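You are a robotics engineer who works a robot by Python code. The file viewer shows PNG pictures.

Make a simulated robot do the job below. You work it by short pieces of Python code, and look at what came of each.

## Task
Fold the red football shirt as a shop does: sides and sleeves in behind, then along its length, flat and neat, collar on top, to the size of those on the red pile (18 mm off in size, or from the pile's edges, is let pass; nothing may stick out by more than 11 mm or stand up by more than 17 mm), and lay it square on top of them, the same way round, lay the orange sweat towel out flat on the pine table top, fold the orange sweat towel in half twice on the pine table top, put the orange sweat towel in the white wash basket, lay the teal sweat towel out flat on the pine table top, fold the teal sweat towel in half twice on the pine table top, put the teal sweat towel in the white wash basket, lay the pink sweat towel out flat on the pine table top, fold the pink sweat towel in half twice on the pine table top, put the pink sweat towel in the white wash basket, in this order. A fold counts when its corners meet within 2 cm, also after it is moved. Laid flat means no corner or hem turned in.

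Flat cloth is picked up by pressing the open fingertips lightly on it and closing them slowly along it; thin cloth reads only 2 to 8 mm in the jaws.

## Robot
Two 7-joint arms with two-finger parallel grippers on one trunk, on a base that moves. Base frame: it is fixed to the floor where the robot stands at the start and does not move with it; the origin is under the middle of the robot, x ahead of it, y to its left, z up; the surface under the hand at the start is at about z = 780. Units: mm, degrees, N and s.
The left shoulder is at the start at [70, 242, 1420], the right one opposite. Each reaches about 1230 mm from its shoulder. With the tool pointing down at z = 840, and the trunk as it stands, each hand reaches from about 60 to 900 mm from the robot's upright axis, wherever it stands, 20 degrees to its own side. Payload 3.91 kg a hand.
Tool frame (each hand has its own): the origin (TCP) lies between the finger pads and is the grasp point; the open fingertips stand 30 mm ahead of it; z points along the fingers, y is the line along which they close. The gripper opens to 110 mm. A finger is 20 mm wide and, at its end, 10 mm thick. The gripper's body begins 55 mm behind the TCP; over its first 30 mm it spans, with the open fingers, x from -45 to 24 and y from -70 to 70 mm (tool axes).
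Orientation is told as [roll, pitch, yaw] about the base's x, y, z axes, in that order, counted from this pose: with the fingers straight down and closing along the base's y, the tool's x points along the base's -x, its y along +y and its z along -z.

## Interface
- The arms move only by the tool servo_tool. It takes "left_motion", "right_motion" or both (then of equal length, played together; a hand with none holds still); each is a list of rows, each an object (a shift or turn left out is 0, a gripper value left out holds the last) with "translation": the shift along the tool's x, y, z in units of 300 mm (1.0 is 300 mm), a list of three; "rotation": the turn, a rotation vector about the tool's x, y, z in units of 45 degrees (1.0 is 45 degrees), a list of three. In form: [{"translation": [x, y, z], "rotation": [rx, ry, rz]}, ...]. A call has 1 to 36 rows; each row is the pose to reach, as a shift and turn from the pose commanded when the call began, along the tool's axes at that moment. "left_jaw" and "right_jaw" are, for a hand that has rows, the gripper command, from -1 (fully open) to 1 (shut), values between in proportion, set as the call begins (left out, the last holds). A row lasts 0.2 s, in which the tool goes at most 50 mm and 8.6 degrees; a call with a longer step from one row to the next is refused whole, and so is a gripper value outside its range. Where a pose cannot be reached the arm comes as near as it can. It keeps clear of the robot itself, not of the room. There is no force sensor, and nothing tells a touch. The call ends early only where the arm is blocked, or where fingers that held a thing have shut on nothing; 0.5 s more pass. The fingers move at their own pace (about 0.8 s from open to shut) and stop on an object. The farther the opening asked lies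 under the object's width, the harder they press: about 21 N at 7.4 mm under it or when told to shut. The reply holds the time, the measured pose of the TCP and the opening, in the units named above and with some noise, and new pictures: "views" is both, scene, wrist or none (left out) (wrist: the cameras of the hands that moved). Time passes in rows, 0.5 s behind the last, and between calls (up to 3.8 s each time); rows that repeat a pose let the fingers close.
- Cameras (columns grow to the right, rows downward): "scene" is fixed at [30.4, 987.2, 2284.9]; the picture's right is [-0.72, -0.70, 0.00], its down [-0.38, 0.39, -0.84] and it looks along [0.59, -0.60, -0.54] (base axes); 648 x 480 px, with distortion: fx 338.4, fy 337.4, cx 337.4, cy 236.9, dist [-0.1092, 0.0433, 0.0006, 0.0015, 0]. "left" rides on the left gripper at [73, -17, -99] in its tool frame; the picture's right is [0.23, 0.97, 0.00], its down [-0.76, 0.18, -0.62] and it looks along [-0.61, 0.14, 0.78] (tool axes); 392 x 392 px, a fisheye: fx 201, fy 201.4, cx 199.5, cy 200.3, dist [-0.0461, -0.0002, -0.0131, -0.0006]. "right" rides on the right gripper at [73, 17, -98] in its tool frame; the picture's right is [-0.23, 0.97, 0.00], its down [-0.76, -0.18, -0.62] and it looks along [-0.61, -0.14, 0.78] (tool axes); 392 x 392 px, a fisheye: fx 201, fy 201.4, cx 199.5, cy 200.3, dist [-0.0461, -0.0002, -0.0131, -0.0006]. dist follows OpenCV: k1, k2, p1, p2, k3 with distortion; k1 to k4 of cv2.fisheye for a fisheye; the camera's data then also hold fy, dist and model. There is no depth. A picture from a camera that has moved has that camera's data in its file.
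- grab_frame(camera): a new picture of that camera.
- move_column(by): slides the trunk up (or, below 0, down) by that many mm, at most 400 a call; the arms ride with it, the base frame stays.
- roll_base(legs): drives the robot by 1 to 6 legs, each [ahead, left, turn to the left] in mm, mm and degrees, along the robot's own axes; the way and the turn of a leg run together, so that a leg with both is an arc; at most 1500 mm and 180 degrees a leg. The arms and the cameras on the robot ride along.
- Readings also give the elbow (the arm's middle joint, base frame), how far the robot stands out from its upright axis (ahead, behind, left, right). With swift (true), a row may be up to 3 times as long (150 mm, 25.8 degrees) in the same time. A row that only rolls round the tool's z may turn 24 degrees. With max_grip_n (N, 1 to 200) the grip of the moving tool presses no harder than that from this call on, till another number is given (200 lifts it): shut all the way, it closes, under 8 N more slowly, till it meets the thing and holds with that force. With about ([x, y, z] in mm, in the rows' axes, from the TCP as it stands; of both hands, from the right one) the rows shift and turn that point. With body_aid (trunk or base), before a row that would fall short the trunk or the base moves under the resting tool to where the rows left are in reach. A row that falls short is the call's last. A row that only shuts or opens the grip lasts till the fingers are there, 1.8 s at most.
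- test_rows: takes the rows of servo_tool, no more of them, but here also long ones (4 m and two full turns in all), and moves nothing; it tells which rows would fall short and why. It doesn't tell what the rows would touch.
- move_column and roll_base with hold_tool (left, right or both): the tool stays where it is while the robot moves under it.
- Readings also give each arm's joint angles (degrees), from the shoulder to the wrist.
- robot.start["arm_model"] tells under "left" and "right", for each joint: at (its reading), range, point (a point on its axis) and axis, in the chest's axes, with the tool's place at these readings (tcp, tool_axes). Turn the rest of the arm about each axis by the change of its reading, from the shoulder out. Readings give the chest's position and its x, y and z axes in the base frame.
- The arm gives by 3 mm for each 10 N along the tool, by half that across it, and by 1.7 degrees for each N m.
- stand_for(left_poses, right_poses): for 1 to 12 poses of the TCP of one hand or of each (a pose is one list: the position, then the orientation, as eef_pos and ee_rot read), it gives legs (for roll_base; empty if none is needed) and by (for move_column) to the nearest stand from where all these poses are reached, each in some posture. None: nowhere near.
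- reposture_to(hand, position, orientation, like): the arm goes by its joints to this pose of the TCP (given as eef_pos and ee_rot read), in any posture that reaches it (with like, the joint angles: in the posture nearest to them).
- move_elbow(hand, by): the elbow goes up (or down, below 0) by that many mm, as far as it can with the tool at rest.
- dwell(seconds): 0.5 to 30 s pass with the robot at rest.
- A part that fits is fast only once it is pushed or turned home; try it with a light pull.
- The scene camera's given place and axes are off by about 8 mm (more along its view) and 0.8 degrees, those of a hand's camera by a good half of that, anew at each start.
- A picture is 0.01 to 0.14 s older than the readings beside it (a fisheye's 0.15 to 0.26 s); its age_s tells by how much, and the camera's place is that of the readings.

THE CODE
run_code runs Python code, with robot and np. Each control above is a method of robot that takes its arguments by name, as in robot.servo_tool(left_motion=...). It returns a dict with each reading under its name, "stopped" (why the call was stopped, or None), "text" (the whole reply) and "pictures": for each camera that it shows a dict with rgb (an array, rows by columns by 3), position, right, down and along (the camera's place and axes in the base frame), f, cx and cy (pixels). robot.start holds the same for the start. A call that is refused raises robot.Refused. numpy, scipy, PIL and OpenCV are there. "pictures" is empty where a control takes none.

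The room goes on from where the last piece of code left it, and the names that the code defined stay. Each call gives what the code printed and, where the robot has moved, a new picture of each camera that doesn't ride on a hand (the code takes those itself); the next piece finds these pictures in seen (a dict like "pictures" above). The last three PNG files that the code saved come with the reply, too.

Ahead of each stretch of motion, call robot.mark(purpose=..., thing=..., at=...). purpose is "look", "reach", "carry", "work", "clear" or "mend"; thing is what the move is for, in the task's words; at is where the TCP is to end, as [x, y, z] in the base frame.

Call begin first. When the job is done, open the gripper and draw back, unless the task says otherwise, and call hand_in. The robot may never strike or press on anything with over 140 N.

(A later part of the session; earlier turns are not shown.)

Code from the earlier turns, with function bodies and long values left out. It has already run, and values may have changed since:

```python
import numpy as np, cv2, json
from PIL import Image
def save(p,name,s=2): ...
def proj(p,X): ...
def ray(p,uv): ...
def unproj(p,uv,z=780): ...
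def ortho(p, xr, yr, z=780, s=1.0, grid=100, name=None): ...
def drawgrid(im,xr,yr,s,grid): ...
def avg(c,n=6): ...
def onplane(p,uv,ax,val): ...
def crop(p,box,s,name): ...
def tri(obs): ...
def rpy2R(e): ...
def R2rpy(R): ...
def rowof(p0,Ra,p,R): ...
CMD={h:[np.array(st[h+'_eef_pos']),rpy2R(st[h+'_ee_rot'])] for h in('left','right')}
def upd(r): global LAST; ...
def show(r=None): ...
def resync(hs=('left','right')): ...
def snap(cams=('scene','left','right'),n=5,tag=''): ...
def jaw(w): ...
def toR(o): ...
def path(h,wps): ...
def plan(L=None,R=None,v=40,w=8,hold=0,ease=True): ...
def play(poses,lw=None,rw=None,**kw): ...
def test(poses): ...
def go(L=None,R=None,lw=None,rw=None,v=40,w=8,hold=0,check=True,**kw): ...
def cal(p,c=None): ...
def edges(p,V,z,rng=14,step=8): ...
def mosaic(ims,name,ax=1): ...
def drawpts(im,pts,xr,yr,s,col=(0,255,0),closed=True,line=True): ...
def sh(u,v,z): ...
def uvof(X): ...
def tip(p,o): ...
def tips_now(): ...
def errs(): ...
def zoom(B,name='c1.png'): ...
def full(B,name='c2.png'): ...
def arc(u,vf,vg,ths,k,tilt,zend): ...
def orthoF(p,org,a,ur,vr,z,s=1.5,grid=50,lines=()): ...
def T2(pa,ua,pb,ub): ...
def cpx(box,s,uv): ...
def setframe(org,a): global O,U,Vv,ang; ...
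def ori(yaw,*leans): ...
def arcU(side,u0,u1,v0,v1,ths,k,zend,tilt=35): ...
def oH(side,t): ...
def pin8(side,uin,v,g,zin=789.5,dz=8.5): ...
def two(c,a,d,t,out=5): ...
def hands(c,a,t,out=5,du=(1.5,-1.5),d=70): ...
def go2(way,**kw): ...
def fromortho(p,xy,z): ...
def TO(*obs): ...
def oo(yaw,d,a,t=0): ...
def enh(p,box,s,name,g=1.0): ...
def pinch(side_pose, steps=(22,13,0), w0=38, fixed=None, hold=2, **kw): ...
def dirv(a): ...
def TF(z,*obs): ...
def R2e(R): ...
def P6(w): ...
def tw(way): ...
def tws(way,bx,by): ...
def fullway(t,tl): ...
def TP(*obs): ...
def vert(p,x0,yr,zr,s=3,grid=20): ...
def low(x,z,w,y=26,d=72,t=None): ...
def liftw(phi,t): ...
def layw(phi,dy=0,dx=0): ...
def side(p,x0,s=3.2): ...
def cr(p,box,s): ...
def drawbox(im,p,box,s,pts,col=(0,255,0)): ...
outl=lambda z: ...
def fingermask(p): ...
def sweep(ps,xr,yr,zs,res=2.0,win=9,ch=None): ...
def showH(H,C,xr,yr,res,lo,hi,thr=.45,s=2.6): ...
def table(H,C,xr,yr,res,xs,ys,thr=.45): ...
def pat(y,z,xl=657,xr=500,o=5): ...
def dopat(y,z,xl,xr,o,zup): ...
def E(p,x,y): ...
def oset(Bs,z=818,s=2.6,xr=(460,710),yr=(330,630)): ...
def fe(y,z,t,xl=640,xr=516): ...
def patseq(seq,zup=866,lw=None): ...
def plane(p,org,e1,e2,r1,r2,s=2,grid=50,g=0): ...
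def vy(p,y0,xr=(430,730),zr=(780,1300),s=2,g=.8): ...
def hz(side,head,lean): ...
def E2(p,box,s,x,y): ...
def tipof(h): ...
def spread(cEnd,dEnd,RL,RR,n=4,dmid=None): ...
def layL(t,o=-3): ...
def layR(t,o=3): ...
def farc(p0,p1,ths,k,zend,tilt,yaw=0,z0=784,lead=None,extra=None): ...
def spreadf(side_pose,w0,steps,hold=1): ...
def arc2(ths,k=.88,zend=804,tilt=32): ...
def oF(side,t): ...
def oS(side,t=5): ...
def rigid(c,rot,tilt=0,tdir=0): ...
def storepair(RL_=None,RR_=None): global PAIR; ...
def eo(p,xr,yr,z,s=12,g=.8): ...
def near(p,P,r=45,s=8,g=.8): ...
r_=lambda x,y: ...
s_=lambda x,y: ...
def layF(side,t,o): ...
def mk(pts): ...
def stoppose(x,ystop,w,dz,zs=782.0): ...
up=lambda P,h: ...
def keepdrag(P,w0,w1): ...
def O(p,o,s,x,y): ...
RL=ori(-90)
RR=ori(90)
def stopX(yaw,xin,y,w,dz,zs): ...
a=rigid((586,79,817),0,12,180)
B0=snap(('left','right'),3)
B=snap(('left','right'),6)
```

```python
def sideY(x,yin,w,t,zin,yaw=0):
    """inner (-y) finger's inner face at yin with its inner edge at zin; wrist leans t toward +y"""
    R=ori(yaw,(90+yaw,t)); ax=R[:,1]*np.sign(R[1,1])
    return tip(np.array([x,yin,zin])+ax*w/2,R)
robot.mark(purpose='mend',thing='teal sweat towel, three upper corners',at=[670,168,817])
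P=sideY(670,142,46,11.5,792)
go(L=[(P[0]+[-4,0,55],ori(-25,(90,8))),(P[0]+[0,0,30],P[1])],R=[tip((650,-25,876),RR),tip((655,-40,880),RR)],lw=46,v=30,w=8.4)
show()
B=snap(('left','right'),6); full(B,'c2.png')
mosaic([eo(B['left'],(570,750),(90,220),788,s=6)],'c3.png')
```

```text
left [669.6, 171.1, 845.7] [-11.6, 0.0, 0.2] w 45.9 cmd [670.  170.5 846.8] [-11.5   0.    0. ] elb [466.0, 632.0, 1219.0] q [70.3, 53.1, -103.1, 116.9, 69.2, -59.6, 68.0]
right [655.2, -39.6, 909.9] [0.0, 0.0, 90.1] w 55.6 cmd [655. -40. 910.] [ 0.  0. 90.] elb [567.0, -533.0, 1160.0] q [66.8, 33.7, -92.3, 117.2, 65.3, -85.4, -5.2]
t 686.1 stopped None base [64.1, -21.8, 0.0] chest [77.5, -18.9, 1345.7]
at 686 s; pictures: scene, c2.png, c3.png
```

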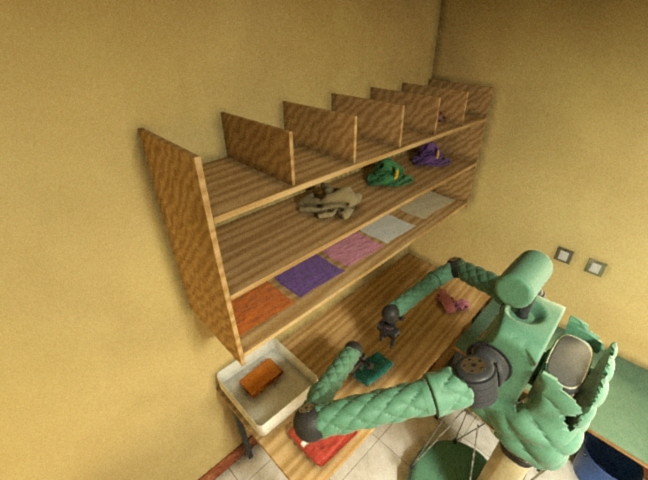

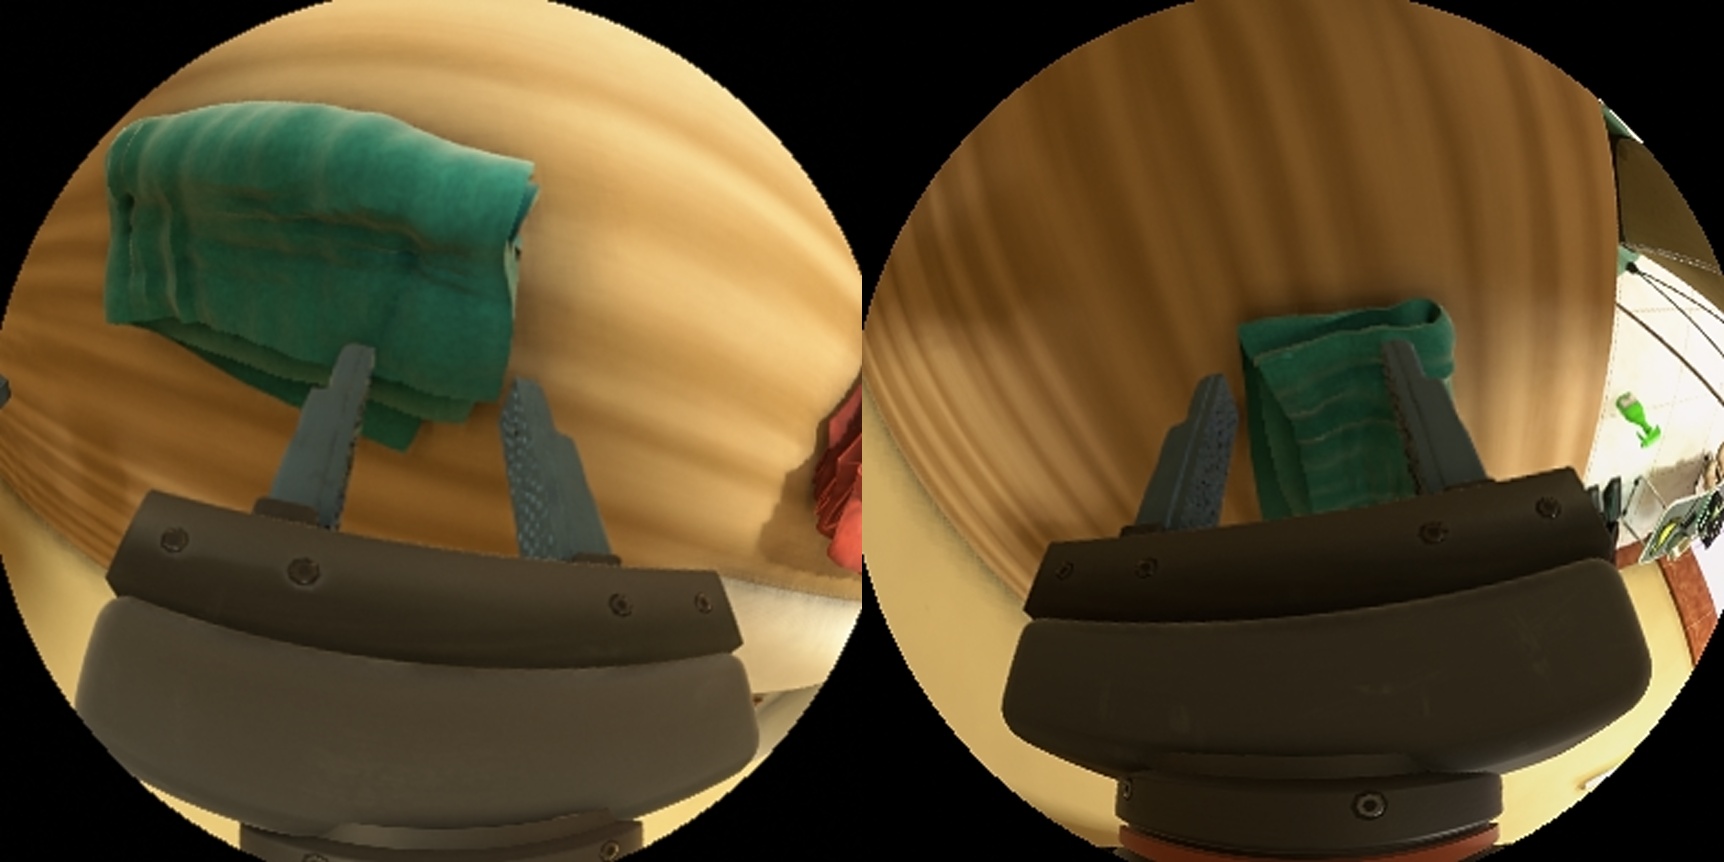

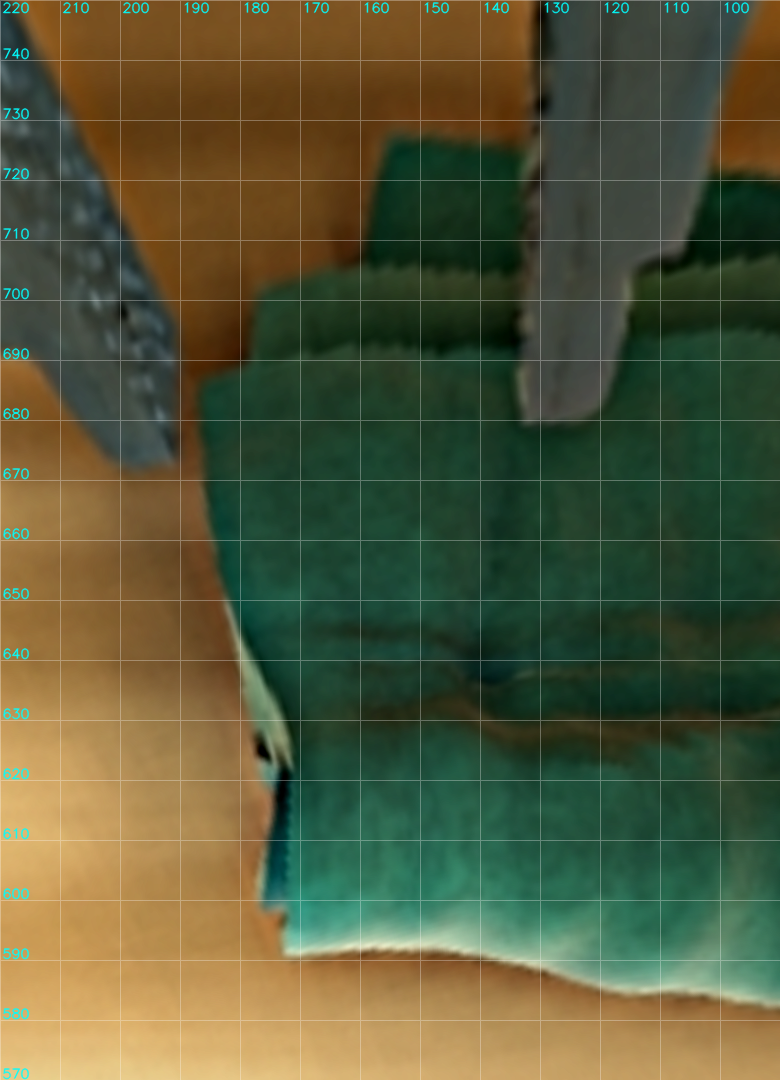

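```python
go(L=[sideY(670,144,46,11.5,791.5)],v=14,hold=1)
for wv,t in [(35,13.5),(25,14),(16,12)]:
    go(L=[sideY(670,144,wv,t,791.5)],lw=wv,hold=1,check=False)
go(L=[sideY(670,144,12,11,791.5)],lw=0,hold=2,check=False)
show()
B0=snap(('left',),5)
Pg=tipof('left'); Rg=CMD['left'][1]; print(Pg)
go(L=[tip(Pg+[1,-3,22],Rg),tip(Pg+[4,-14,52],Rg)],v=14)
show()
B=snap(('left','right'),6); full(B,'c2.png'); full(B0,'c1.png')
mosaic([eo(B['left'],(570,750),(70,220),785,s=5)],'c3.png')
```

```text
left [670.4, 156.0, 820.8] [-11.2, -0.2, -0.1] w 9.7 cmd [670.  155.6 819.8] [-11.   0.   0.] elb [478.0, 617.0, 1204.0] q [68.8, 50.7, -103.8, 114.9, 67.2, -58.7, 69.2]
right [655.3, -39.2, 909.7] [0.0, 0.0, 90.1] w 55.6 cmd [655. -40. 910.] [ 0.  0. 90.] elb [567.0, -532.0, 1159.0] q [66.7, 33.6, -92.3, 117.1, 65.3, -85.4, -5.2]
t 691.1 stopped None base [64.1, -21.8, 0.0] chest [77.2, -19.1, 1346.0]
[670.         149.8897631  790.35514603]
left [673.4, 142.1, 871.1] [-11.1, -0.1, -0.1] w 8.9 cmd [674.  141.6 871.8] [-11.   0.   0.] elb [486.0, 617.0, 1225.0] q [72.0, 50.7, -102.3, 118.0, 69.9, -62.2, 70.8]
right [655.4, -39.4, 909.8] [0.0, 0.0, 90.1] w 55.6 cmd [655. -40. 910.] [ 0.  0. 90.] elb [567.0, -532.0, 1160.0] q [66.7, 33.6, -92.3, 117.1, 65.3, -85.4, -5.2]
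t 692.6 stopped None base [64.1, -21.8, 0.0] chest [77.8, -19.5, 1346.5]
at 693 s; pictures: scene, c2.png, c1.png, c3.png
```

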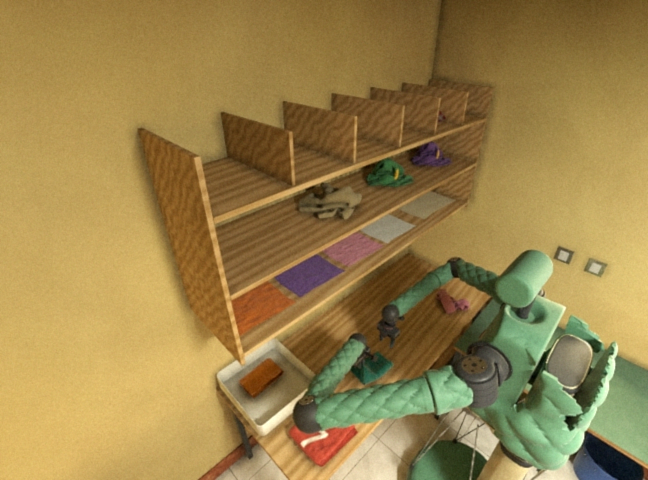

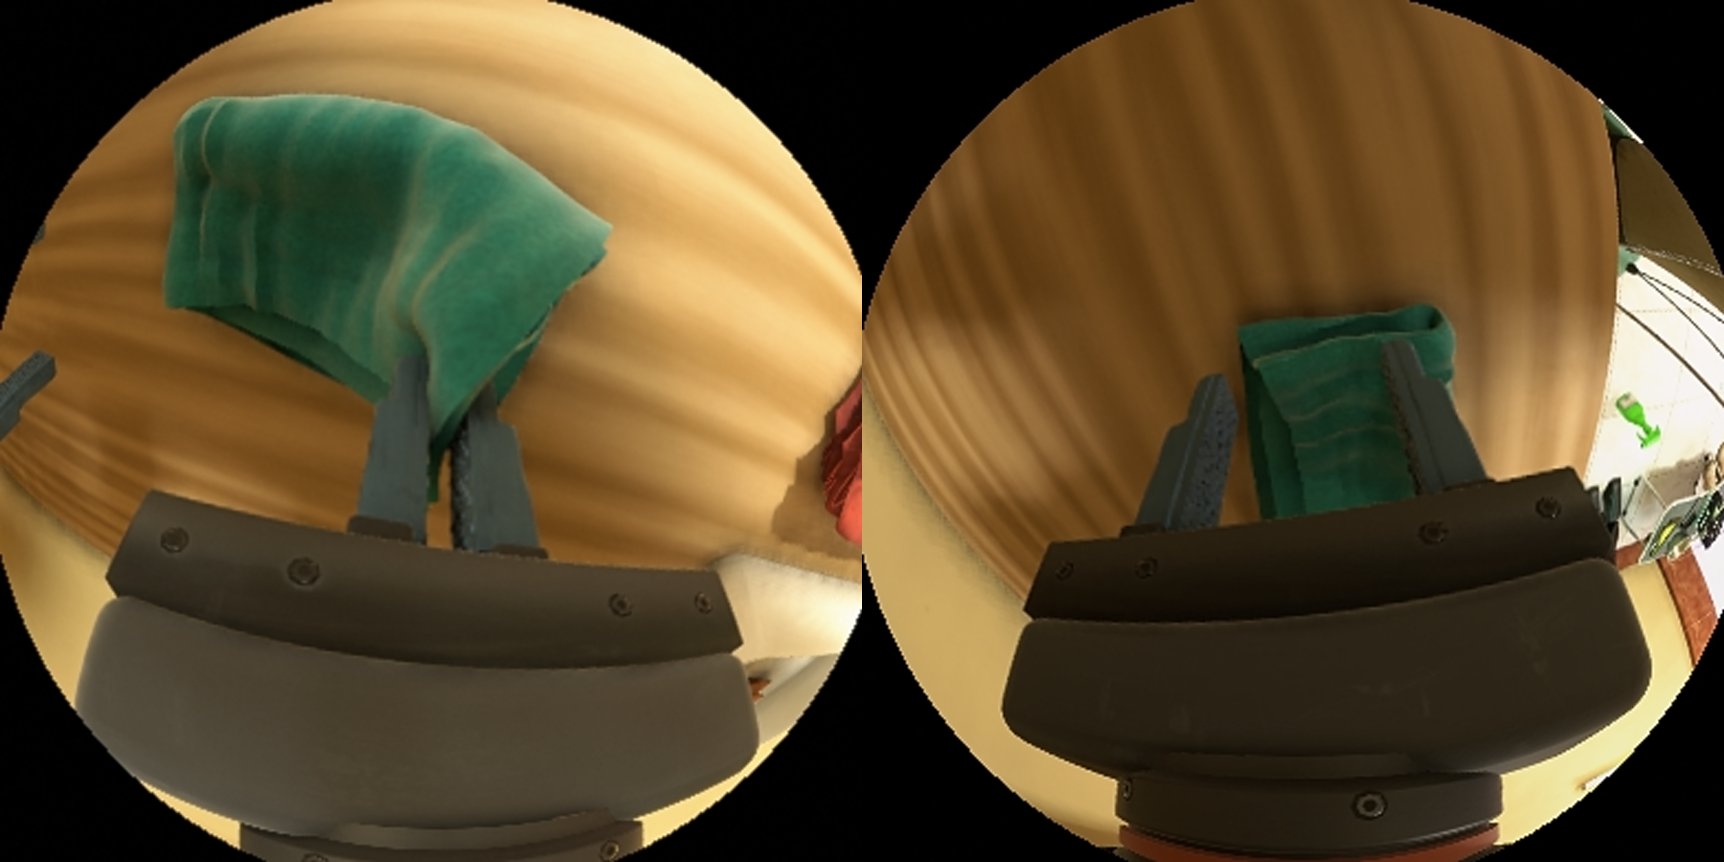

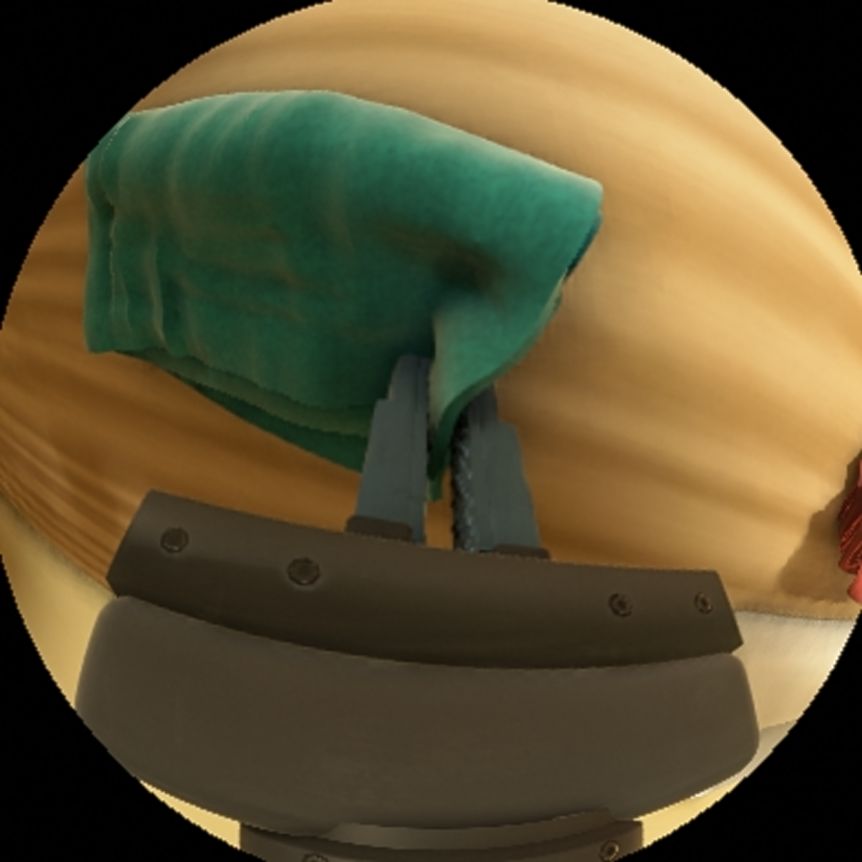

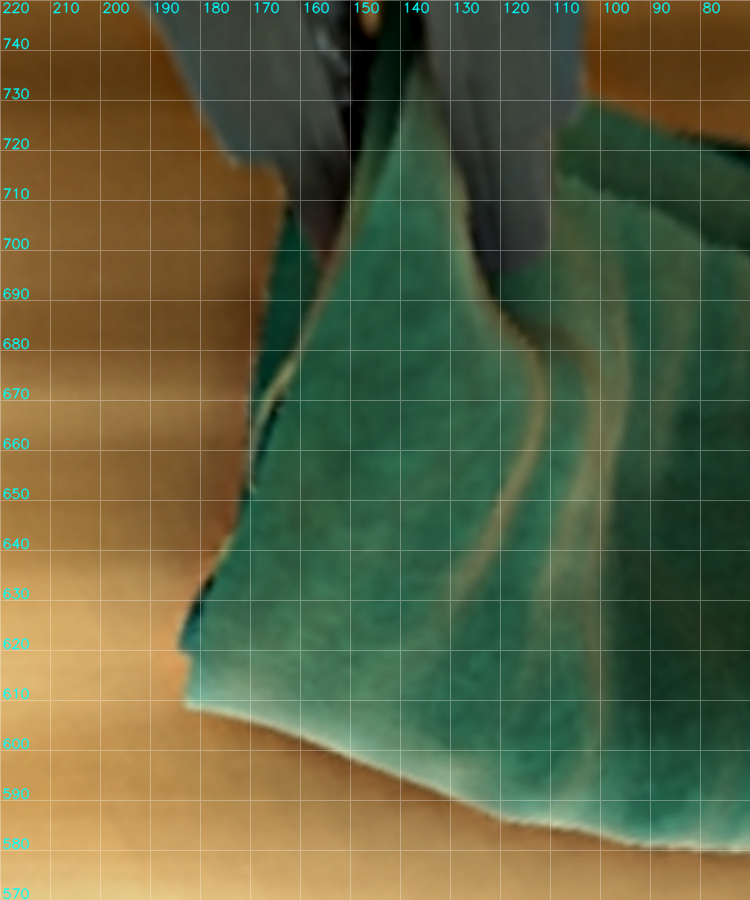

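```python
robot.mark(purpose='look',thing='teal sweat towel, open edge',at=[800,10,880])
Rv=ori(130,(-50,38))
go(R=[tip((730,-25,880),ori(110,(-70,20))),tip((790,25,862),Rv)],v=35,w=8.4)
show()
B=snap(('left','right','scene'),6); full(B,'c2.png')
a,o=near(B['right'],(690,130,810),r=60,s=8); Image.fromarray(a).save('c1.png'); print(o)
mosaic([eo(B['right'],(570,770),(-50,220),784,s=4)],'c3.png')
```

```text
left [673.7, 141.8, 870.9] [-11.1, -0.1, -0.1] w 8.9 cmd [674.  141.6 871.8] [-11.   0.   0.] elb [486.0, 617.0, 1225.0] q [72.0, 50.7, -102.3, 118.1, 69.8, -62.3, 70.9]
right [802.4, 11.4, 885.3] [0.0, -38.1, 130.1] w 55.6 cmd [801.9  10.9 885.6] [  0. -38. 130.] elb [573.0, -479.0, 1111.0] q [61.0, 27.3, -80.3, 85.7, 102.0, -74.3, -80.1]
t 694.7 stopped None base [64.1, -21.8, -0.1] chest [79.0, -18.8, 1345.9]
(157, 112)
at 695 s; pictures: scene, c2.png, c1.png, c3.png
```

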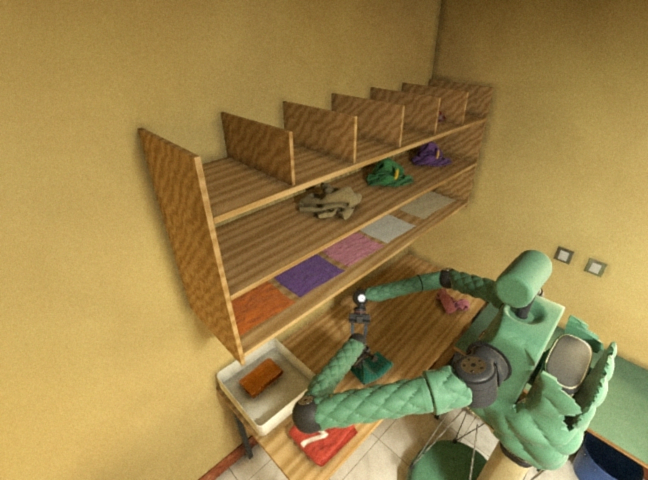

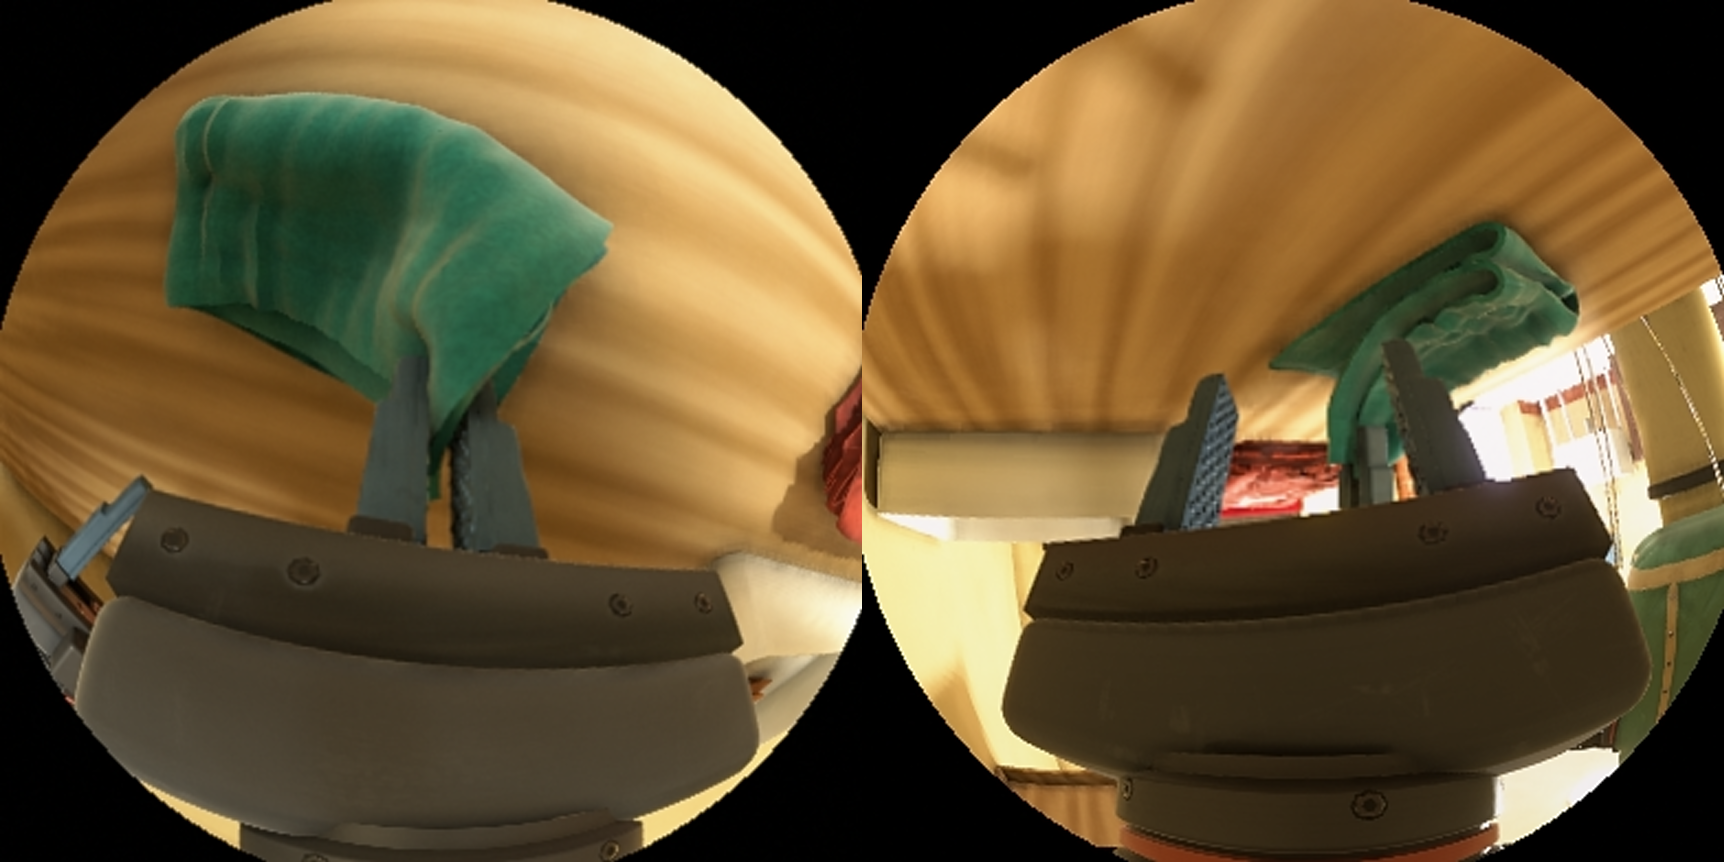

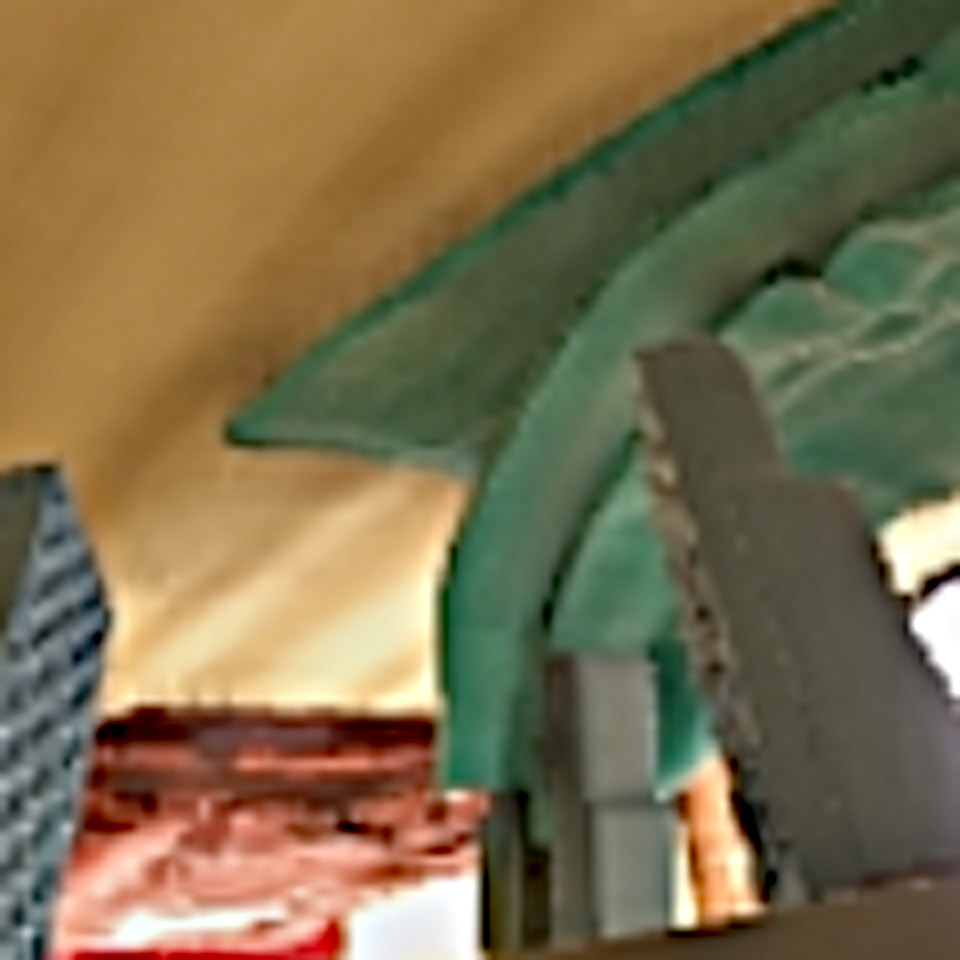

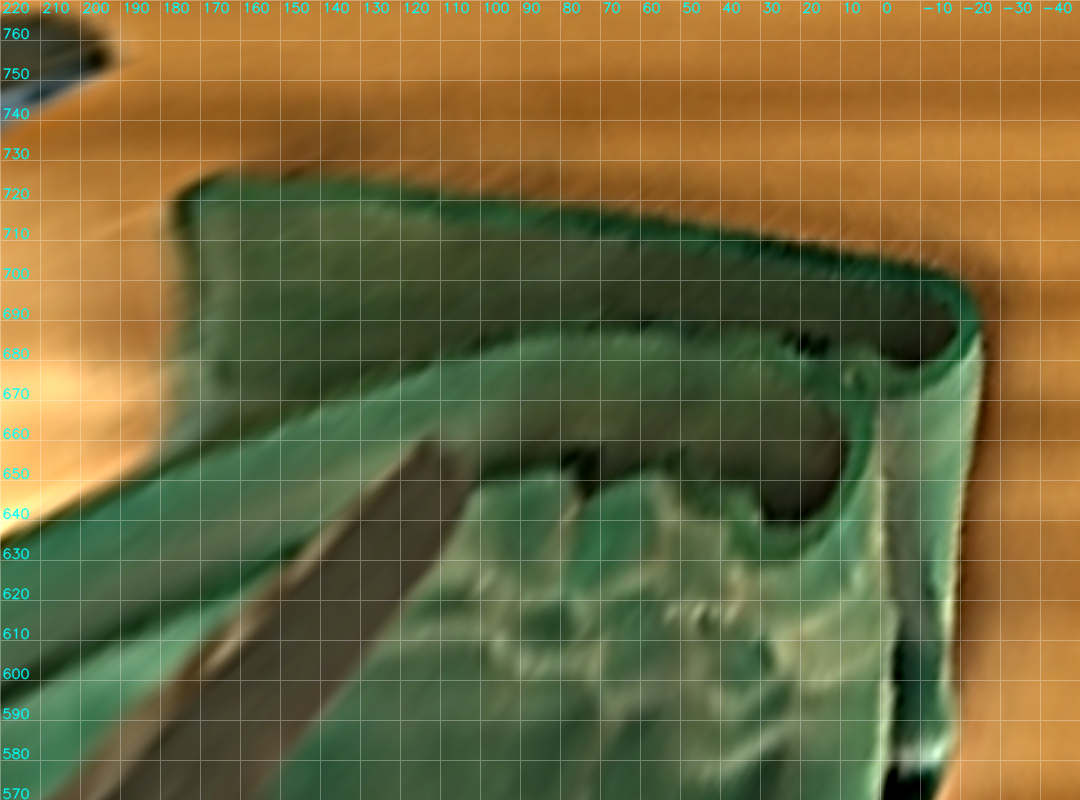

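```python
robot.mark(purpose='mend',thing='teal sweat towel, upper corners onto the bottom corner',at=[703,147,820])
go(L=[sideY(690,128,9,18,824,-4),sideY(701,129,9,24,806,-6),sideY(702,130,9,26,797,-6)],v=12,w=4,hold=1)
B0=snap(('left','right'),5)
go(L=[sideY(702,130,28,14,795,-6)],lw=28,hold=1,check=False)
go(L=[sideY(702,130,58,0,796,-6)],lw=58,hold=1,check=False)
go(L=[sideY(700,130,58,0,820,-6),tip((690,165,850),ori(-6))],v=18)
show()
B=snap(('left','right'),6); full(B,'c2.png'); full(B0,'c1.png')
mosaic([eo(B['left'],(570,760),(-50,220),792,s=4)],'c3.png')
```

```text
left [689.5, 165.4, 879.7] [-0.2, -0.2, -5.9] w 58.3 cmd [690. 165. 880.] [ 0.  0. -6.] elb [505.0, 604.0, 1243.0] q [75.7, 48.7, -104.8, 116.9, 68.5, -71.7, 67.0]
right [802.5, 11.6, 885.3] [0.0, -38.0, 130.0] w 55.6 cmd [801.9  10.9 885.6] [  0. -38. 130.] elb [574.0, -479.0, 1111.0] q [61.1, 27.3, -80.4, 85.7, 101.9, -74.2, -79.9]
t 700.1 stopped None base [64.1, -21.8, 0.0] chest [78.7, -19.1, 1345.9]
at 700 s; pictures: scene, c2.png, c1.png, c3.png
```

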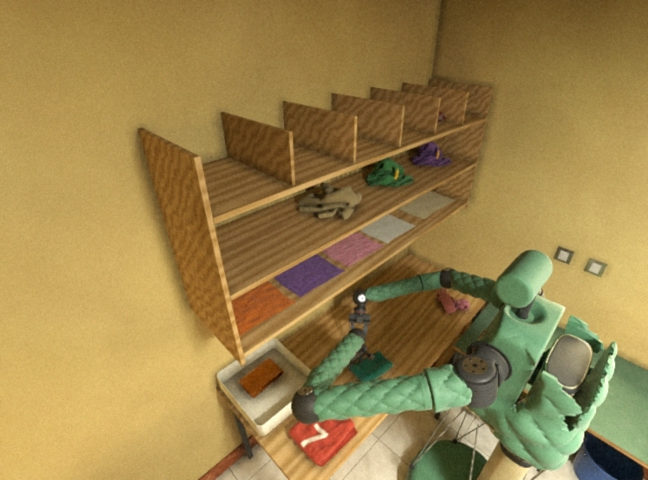

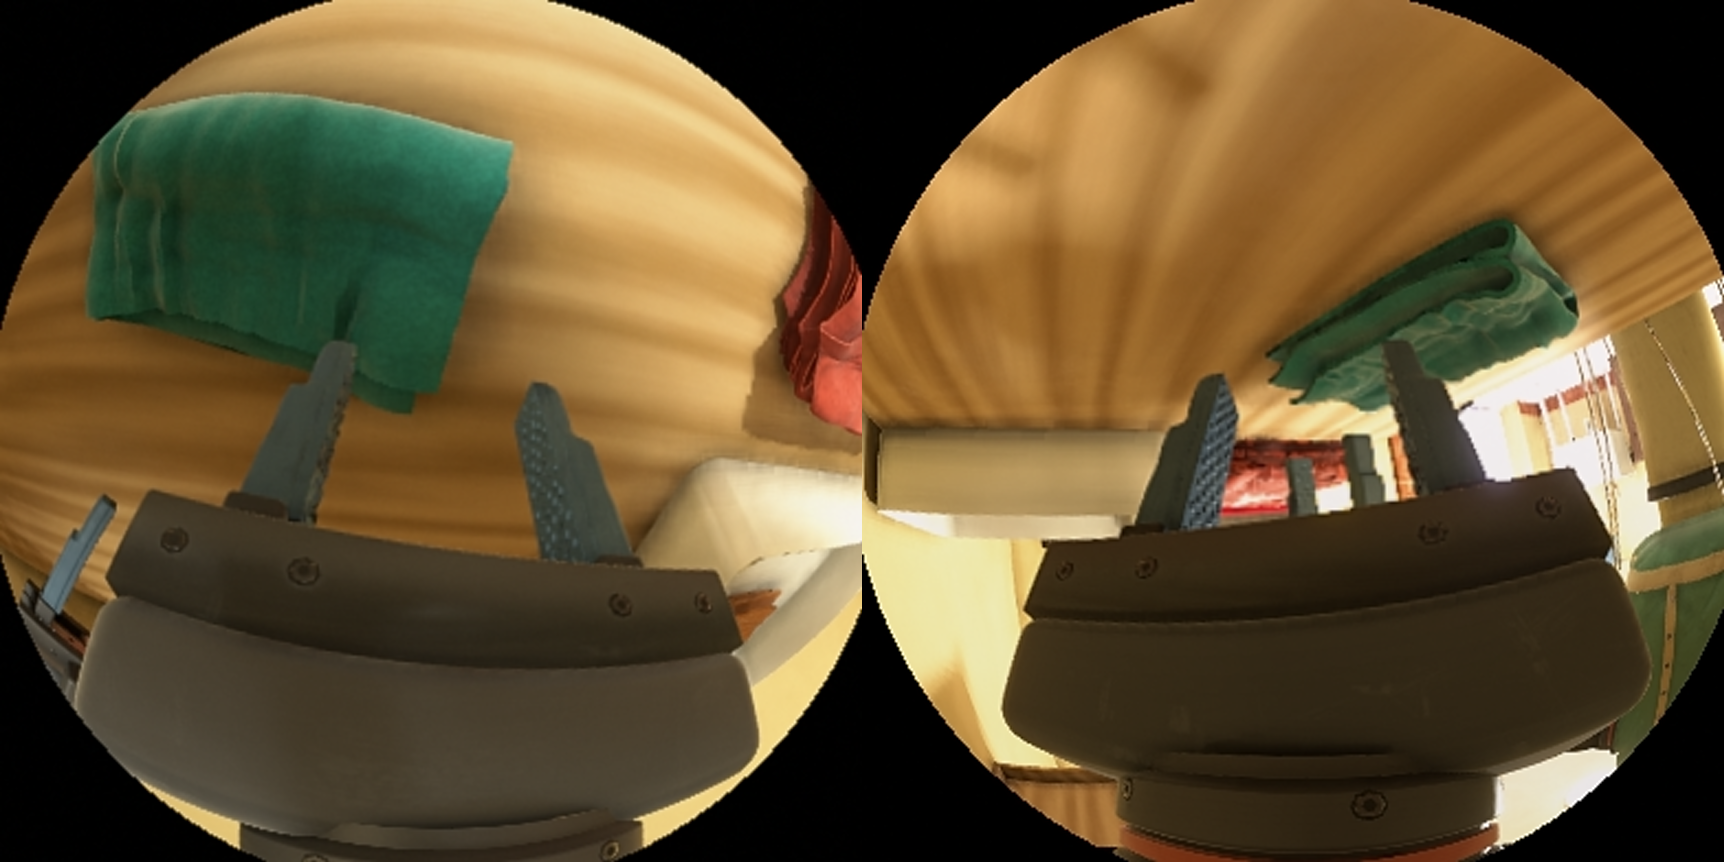

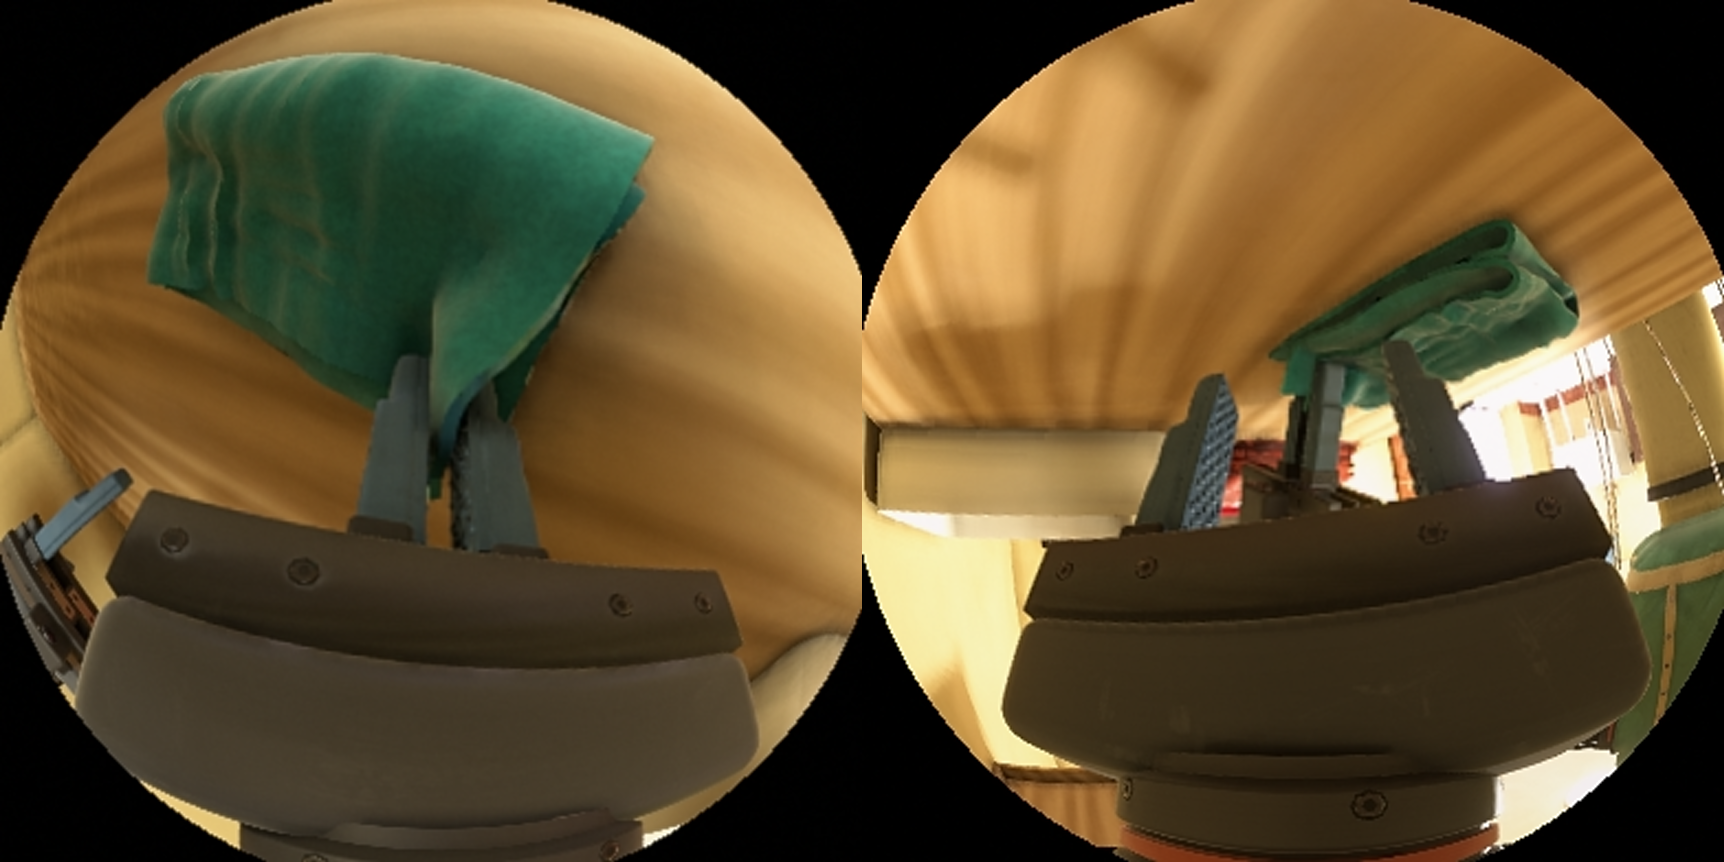

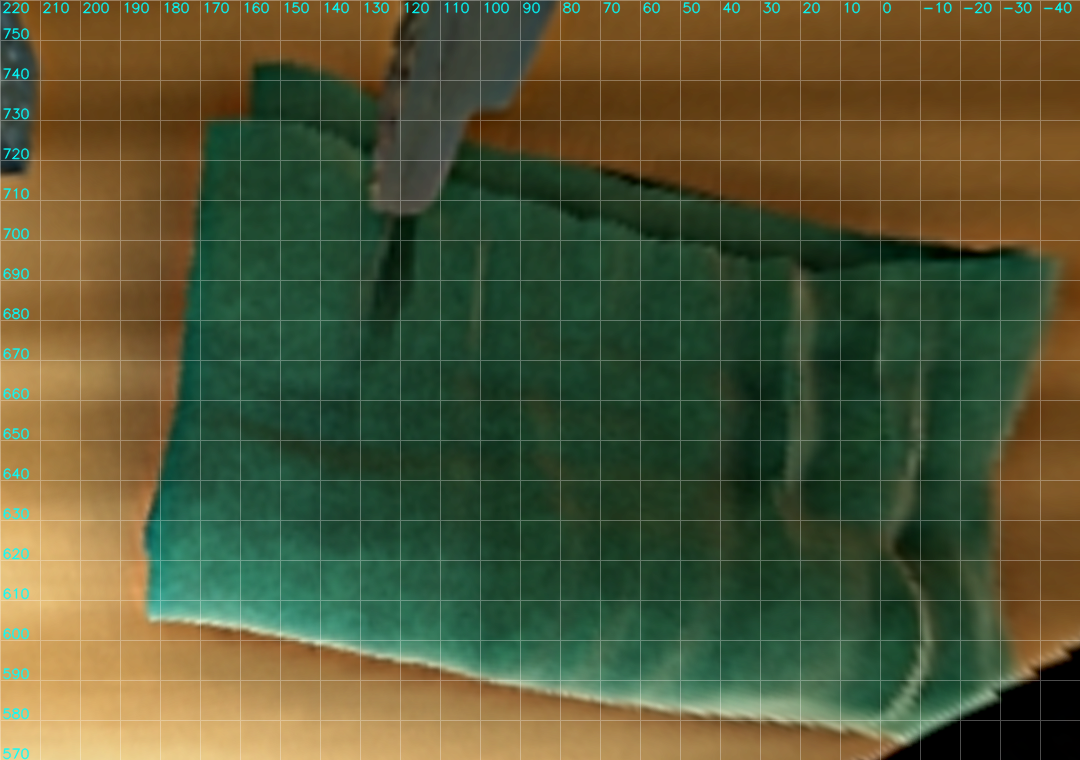

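```python
B=snap(('left','right'),10)
a,oa=near(B['right'],(725,160,797),r=28,s=14); b,ob=near(B['left'],(725,160,797),r=28,s=14); mosaic([a,b],'c1.png'); print(oa,ob)
```

```text
(160, 142) (162, 148)
at 700 s; pictures: c1.png
```

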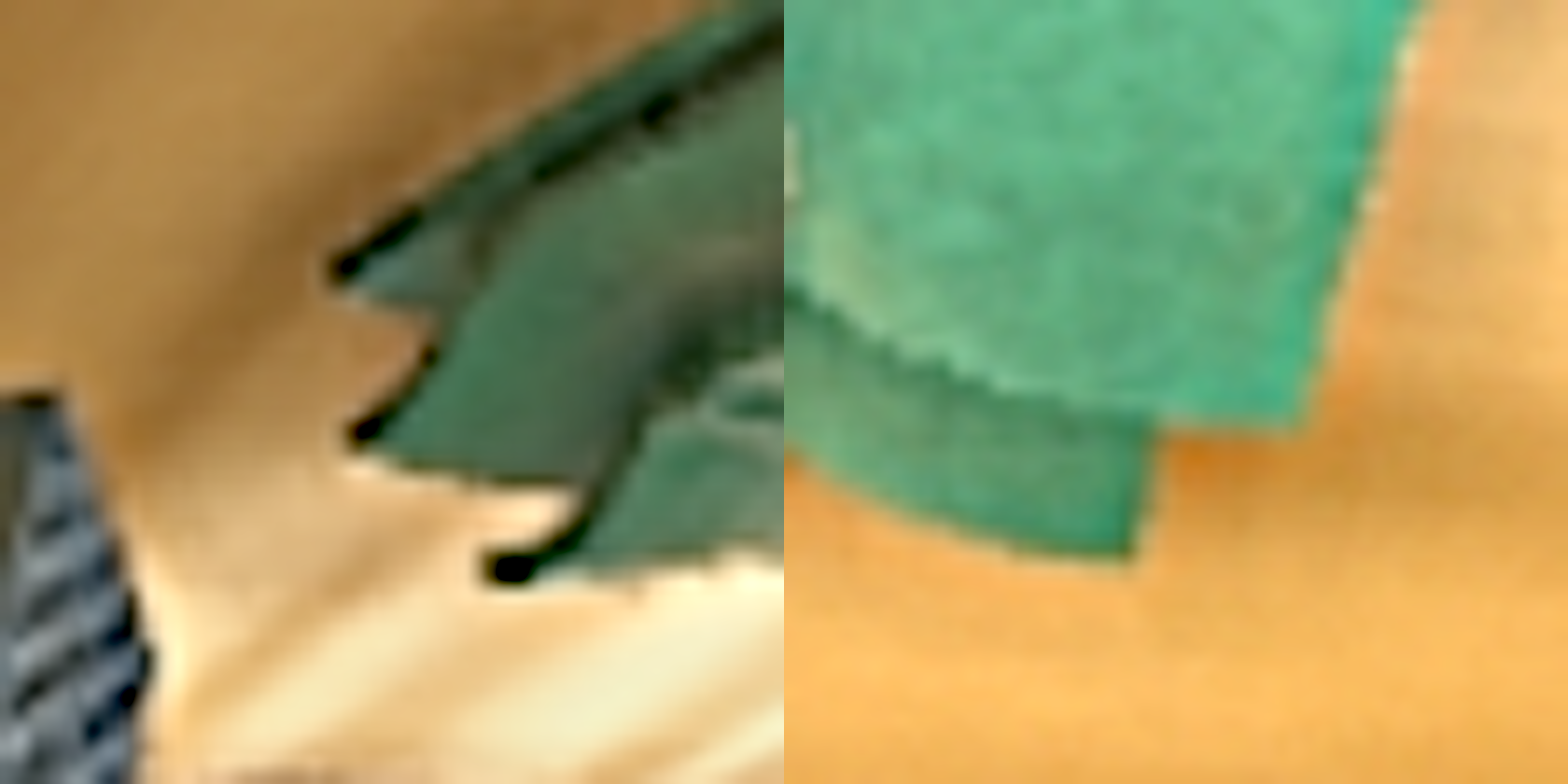

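```python
print('second',TP(O(B['right'],oa,14,358,438),O(B['left'],ob,14,1135-784,560)))
print('top',TP(O(B['right'],oa,14,500,570),O(B['left'],ob,14,1302-784,430)))
def onz(p,o,s,x,y,z):
    q=cal(p); uv=(np.array([x+o[0]*s,y+o[1]*s],float)+.5)/s-.5
    return onplane(q,uv,z) if False else None
```

```text
second (array([734.3, 156.2, 804.4]), np.float64(0.7))
top (array([713.5, 165.8, 815.6]), np.float64(1.6))
at 700 s; pictures: none, as the robot has not moved
```

```python
def lowY(x,ylo,zlo,w,t,yaw=-6):
    """outer (+y, lower) finger's inner edge at (x,ylo,zlo); wrist leans t toward +y"""
    R=ori(yaw,(90+yaw,t)); ax=R[:,1]*np.sign(R[1,1])
    return tip(np.array([x,ylo,zlo])-ax*w/2,R)
robot.mark(purpose='mend',thing='teal sweat towel, top corner',at=[703,178,825])
go(L=[lowY(700,200,835,30,30),lowY(704,186,806,28,50)],lw=28,v=25,w=8)
show()
Bp=B; B=snap(('left','right'),8); full(B,'c2.png')
a,oa=near(B['right'],(715,165,803),r=32,s=12); b,ob=near(B['left'],(700,165,803),r=48,s=8); mosaic([a,b],'c1.png'); print(oa,ob)
Image.fromarray(plane(B['left'],[0,166,0],[1,0,0],[0,0,1],(600,750),(775,835),8,grid=10,g=.8)).save('c3.png')
```

```text
left [705.7, 199.9, 835.0] [-50.1, 0.2, -6.2] w 28.1 cmd [705.5 199.9 836. ] [-50.   0.  -6.] elb [393.0, 666.0, 1174.0] q [56.1, 59.1, -89.4, 103.5, 120.1, -42.5, 9.0]
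right [802.5, 11.6, 885.4] [0.0, -37.9, 130.0] w 55.6 cmd [801.9  10.9 885.6] [  0. -38. 130.] elb [573.0, -479.0, 1111.0] q [61.1, 27.3, -80.3, 85.7, 101.9, -74.2, -80.0]
t 702.2 stopped None base [64.1, -21.7, 0.0] chest [78.3, -17.9, 1345.5]
(160, 143) (154, 113)
at 702 s; pictures: scene, c2.png, c1.png, c3.png
```

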